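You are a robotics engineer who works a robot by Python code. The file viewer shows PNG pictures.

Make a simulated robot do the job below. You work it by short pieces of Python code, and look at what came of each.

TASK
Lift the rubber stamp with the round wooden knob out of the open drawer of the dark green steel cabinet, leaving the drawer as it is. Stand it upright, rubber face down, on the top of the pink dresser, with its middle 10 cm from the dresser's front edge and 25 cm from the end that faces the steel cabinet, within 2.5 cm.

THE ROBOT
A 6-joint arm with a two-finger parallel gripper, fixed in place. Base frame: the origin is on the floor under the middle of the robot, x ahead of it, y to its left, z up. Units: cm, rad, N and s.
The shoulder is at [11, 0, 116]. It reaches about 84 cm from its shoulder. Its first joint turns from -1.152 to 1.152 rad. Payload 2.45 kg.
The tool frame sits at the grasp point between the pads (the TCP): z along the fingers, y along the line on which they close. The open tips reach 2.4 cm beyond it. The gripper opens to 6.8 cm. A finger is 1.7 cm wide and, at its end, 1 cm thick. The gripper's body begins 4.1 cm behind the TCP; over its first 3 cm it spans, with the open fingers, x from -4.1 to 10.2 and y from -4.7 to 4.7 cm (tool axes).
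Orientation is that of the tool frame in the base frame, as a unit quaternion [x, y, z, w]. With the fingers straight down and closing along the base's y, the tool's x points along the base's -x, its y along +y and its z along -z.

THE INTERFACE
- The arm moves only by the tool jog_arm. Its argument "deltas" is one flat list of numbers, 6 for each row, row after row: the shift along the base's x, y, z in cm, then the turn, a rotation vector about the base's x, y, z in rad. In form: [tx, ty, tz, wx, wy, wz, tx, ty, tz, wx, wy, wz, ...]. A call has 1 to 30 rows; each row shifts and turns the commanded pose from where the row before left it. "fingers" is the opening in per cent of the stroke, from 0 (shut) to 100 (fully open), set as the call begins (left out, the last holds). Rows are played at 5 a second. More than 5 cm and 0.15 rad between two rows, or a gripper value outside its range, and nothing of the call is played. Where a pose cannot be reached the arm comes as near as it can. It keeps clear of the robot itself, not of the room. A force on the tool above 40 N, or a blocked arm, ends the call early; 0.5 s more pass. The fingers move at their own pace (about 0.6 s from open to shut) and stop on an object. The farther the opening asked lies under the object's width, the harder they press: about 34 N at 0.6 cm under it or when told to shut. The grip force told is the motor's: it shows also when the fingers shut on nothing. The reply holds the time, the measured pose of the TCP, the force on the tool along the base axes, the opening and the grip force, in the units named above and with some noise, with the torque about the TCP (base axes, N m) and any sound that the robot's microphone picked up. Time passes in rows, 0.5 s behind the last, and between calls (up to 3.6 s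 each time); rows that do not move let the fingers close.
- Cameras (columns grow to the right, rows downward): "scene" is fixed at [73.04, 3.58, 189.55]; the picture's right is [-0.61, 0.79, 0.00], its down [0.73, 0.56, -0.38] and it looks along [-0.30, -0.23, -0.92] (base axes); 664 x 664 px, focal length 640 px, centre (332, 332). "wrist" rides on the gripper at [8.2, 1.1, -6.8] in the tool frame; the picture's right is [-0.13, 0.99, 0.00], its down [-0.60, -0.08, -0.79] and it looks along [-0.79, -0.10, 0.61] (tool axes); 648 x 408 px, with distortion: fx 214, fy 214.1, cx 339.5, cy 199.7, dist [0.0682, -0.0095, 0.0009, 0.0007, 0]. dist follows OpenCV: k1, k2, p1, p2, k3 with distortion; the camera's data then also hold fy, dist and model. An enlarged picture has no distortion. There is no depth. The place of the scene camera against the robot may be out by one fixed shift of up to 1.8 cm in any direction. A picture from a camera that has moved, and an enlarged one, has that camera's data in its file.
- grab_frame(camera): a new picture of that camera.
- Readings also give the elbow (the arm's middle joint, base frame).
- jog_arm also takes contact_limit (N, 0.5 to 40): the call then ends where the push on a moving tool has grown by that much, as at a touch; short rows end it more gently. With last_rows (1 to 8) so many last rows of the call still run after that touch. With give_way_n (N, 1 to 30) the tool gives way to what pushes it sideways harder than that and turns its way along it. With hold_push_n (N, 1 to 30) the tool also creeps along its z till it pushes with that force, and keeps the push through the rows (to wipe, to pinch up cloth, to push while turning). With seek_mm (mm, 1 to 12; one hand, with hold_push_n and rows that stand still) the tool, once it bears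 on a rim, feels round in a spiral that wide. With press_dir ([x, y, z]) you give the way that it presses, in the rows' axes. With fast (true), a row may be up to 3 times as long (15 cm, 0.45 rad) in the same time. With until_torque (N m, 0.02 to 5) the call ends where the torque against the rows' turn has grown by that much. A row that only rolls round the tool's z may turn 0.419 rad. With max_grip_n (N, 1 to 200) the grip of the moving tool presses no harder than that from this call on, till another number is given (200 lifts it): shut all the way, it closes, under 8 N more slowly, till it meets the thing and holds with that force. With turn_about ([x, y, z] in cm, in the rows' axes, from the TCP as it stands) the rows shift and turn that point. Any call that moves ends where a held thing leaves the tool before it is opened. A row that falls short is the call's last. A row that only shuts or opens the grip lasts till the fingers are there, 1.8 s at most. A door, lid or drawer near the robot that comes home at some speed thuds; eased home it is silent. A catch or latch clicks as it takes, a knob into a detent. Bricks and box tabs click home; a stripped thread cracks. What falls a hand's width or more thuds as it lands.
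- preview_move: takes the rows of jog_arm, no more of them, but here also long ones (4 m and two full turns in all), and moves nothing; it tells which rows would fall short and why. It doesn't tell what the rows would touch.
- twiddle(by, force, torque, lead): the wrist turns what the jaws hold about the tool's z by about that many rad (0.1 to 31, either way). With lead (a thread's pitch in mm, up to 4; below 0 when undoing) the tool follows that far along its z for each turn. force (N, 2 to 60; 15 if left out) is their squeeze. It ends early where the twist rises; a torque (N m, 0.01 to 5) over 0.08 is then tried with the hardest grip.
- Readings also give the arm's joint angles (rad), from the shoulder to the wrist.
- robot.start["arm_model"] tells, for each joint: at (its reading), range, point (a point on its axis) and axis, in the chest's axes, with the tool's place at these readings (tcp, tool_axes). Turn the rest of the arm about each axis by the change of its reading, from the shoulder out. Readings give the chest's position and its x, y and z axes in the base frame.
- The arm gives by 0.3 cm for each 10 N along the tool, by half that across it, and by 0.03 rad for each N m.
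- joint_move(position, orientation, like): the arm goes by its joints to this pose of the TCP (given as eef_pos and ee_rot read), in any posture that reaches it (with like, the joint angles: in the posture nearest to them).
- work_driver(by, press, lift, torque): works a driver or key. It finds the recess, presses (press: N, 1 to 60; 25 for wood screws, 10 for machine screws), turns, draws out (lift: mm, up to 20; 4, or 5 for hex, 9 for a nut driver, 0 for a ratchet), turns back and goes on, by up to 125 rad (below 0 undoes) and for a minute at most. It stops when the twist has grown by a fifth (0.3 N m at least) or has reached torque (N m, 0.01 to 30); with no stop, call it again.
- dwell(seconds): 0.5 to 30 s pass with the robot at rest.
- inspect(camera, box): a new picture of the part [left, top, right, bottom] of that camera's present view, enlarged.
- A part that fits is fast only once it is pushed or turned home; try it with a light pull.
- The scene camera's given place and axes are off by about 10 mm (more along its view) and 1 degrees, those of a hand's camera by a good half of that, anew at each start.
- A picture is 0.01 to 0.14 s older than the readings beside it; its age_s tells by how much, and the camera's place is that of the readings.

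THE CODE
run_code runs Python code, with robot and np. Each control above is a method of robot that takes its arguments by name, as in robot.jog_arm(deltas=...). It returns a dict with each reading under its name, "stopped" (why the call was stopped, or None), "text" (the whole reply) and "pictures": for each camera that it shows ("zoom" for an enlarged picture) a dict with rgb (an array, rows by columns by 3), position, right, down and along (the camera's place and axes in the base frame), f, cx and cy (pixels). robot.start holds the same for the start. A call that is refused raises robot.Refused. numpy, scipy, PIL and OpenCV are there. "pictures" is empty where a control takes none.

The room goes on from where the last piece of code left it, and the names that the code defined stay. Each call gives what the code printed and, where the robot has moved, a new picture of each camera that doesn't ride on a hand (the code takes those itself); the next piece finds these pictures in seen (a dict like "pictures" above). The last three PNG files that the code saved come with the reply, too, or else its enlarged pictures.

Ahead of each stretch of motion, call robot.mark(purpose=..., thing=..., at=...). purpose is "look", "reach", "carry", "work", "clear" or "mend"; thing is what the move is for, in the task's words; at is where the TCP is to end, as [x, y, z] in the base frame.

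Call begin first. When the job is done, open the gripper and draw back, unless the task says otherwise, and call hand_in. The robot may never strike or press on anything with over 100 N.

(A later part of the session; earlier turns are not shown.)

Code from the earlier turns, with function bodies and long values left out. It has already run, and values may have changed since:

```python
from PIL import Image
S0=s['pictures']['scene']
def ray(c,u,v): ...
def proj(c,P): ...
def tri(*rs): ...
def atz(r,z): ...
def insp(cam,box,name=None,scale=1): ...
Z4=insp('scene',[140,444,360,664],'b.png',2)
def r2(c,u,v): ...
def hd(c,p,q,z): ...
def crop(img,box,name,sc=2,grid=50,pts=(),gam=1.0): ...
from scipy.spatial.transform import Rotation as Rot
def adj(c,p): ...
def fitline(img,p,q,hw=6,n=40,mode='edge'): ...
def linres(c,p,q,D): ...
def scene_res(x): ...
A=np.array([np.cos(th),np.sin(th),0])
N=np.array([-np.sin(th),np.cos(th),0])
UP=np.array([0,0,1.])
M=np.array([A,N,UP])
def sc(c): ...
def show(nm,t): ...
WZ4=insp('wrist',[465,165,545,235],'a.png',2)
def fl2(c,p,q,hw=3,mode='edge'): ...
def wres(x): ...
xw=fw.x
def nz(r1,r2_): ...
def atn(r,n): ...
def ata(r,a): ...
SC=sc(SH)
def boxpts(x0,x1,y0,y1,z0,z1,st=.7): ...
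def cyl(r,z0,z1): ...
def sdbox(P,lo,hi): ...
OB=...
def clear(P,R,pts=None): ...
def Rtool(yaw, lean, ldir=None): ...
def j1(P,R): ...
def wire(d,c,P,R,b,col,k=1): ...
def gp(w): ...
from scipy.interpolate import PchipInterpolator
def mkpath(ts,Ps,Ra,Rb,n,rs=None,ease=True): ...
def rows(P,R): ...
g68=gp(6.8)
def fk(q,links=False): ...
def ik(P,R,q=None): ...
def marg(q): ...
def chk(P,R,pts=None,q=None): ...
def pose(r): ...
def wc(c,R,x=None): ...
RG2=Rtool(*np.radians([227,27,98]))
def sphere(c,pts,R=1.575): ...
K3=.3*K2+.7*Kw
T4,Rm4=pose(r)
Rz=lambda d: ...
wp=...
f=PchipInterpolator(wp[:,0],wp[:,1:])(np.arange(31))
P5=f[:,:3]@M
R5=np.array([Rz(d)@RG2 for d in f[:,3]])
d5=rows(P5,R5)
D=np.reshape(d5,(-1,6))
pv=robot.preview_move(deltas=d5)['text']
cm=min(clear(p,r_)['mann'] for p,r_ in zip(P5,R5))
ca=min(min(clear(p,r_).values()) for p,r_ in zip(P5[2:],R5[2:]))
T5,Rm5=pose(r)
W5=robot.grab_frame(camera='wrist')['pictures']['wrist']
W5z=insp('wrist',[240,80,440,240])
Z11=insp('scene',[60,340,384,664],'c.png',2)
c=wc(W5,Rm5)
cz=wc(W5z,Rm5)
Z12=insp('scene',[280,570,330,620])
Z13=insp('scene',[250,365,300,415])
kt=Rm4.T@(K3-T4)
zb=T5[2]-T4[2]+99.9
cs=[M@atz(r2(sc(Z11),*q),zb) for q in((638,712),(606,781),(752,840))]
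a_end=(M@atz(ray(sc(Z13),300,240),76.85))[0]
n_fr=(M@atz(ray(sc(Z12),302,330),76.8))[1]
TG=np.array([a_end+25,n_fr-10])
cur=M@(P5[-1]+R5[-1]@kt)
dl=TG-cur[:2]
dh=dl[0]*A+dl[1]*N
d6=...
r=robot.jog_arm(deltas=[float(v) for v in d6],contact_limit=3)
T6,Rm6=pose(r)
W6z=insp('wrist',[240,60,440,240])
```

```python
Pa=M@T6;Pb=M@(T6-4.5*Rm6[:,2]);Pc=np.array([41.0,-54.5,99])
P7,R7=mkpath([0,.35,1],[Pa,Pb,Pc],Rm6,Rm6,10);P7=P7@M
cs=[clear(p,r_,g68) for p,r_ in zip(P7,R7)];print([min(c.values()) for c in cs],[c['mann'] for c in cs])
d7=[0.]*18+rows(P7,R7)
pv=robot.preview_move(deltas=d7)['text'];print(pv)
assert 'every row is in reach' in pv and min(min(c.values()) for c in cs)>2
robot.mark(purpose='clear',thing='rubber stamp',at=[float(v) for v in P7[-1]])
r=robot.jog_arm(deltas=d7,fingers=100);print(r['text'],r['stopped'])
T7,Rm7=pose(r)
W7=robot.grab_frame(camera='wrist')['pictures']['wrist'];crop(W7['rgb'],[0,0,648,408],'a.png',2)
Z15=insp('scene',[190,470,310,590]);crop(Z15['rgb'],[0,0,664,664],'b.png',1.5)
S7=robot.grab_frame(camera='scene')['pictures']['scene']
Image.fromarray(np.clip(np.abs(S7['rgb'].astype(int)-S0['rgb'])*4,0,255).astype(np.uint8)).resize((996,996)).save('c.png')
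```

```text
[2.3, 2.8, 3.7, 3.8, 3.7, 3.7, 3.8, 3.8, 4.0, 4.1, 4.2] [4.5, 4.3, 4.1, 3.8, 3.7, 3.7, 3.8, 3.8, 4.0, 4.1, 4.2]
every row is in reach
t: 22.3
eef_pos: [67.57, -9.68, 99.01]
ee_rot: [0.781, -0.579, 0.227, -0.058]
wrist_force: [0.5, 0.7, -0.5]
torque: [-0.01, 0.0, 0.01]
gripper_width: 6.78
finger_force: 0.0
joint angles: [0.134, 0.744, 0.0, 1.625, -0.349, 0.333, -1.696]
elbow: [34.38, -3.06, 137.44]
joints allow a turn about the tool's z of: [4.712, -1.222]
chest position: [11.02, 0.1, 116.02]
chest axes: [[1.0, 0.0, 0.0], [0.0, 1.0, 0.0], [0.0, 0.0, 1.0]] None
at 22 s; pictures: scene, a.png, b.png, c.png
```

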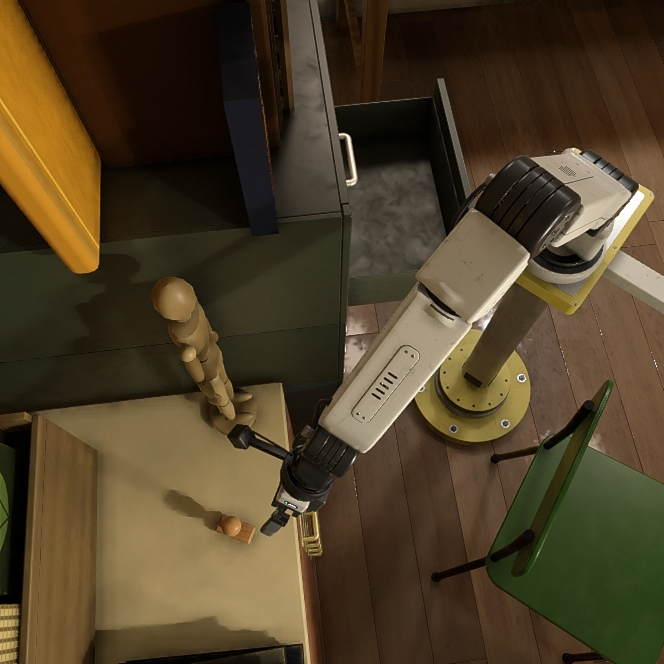

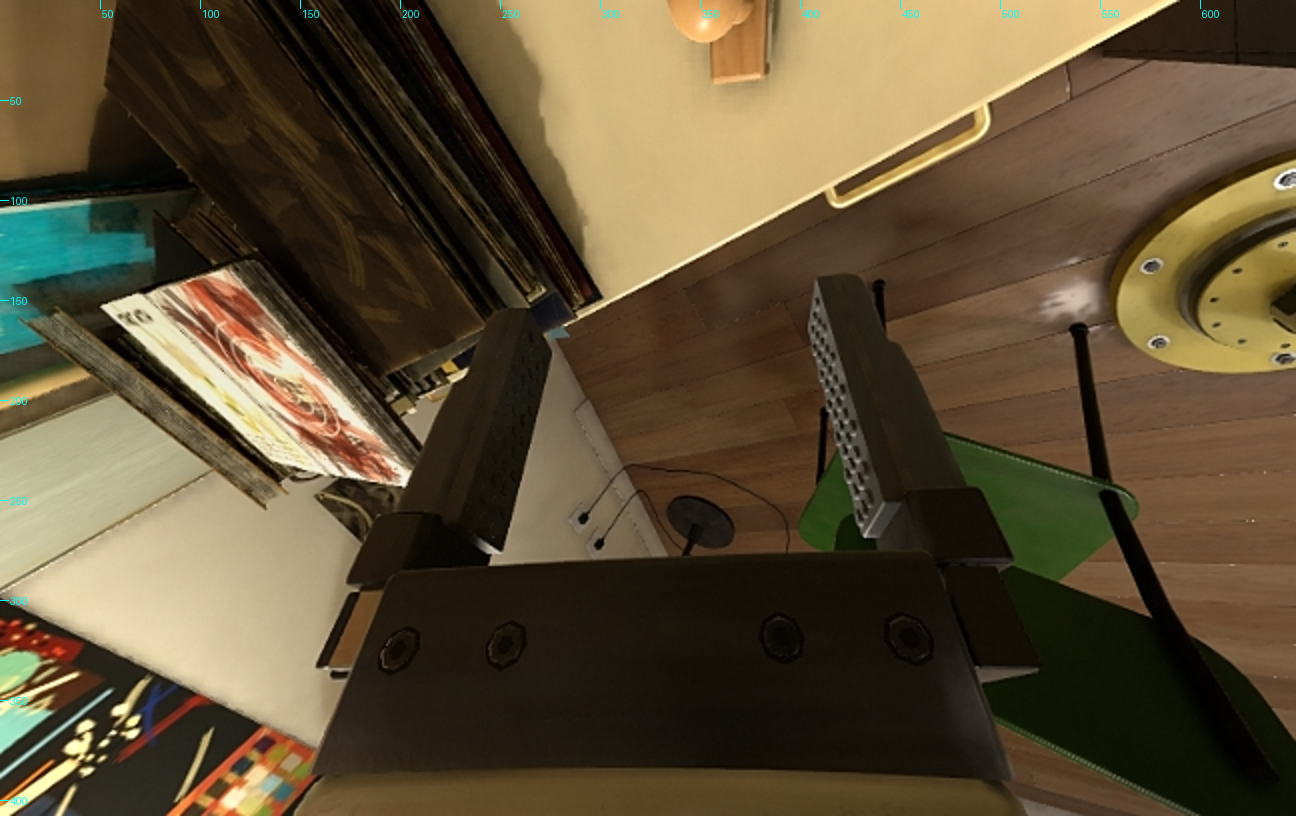

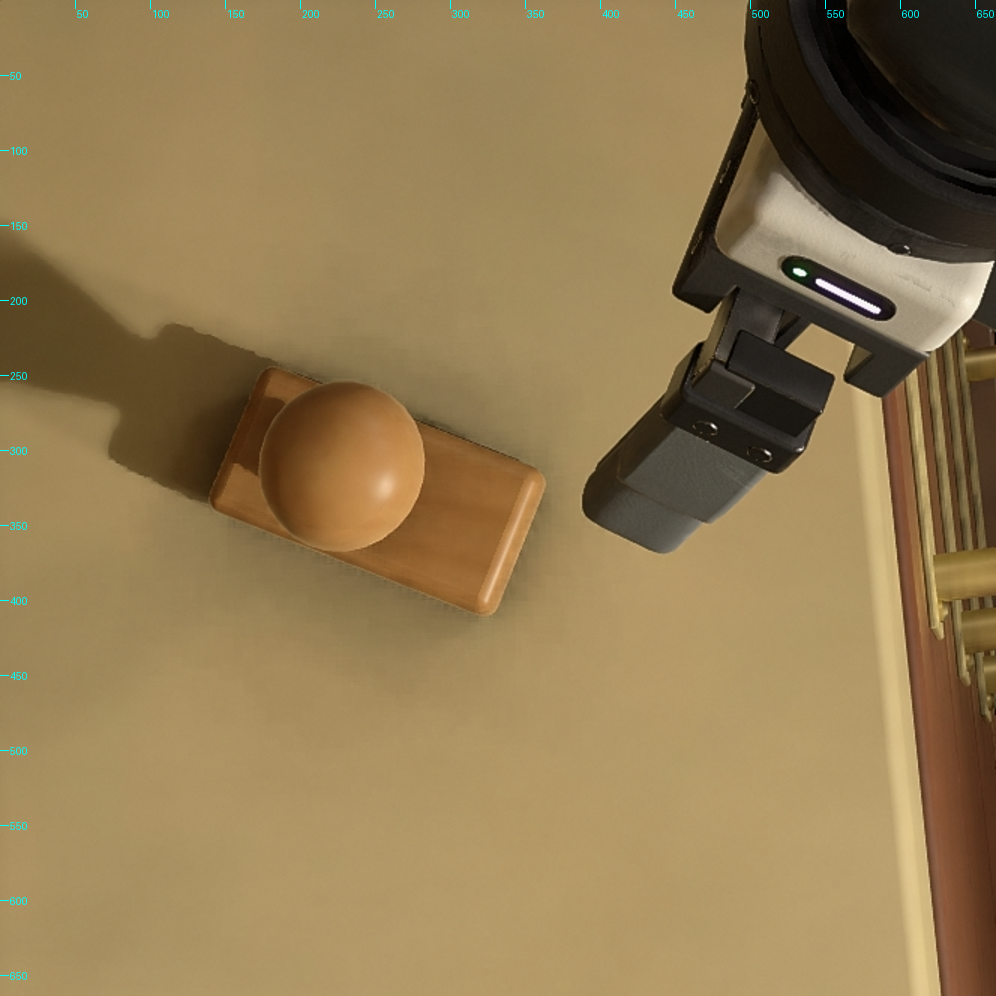

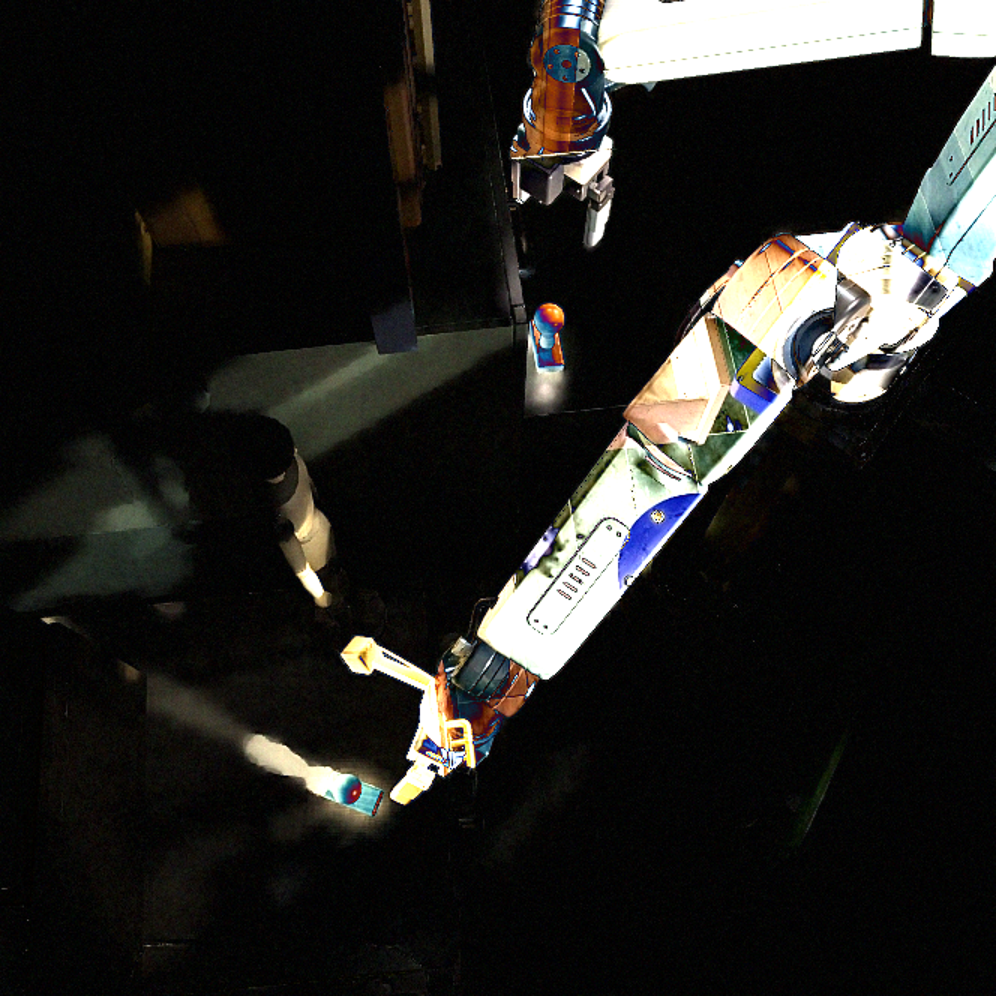

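```python
c=sc(Z15)
mid=np.mean([M@atz(ray(c,u/1.5,v/1.5),78.0) for u,v in((266,367),(545,476),(492,615),(210,504))],0)
kn=M@atz(ray(c,342/1.5,466/1.5),83.0)
print('block',mid,'knob',kn)
print('from front edge %.1f, from end %.1f'%(n_fr-mid[1],mid[0]-a_end))
```

```text
block [ 41.65 -64.02  78.  ] knob [ 41.67 -64.02  83.  ]
from front edge 10.0, from end 25.1
at 22 s; pictures: none, as the robot has not moved
```

Request:
hand_in()

```text
Handed in.
```

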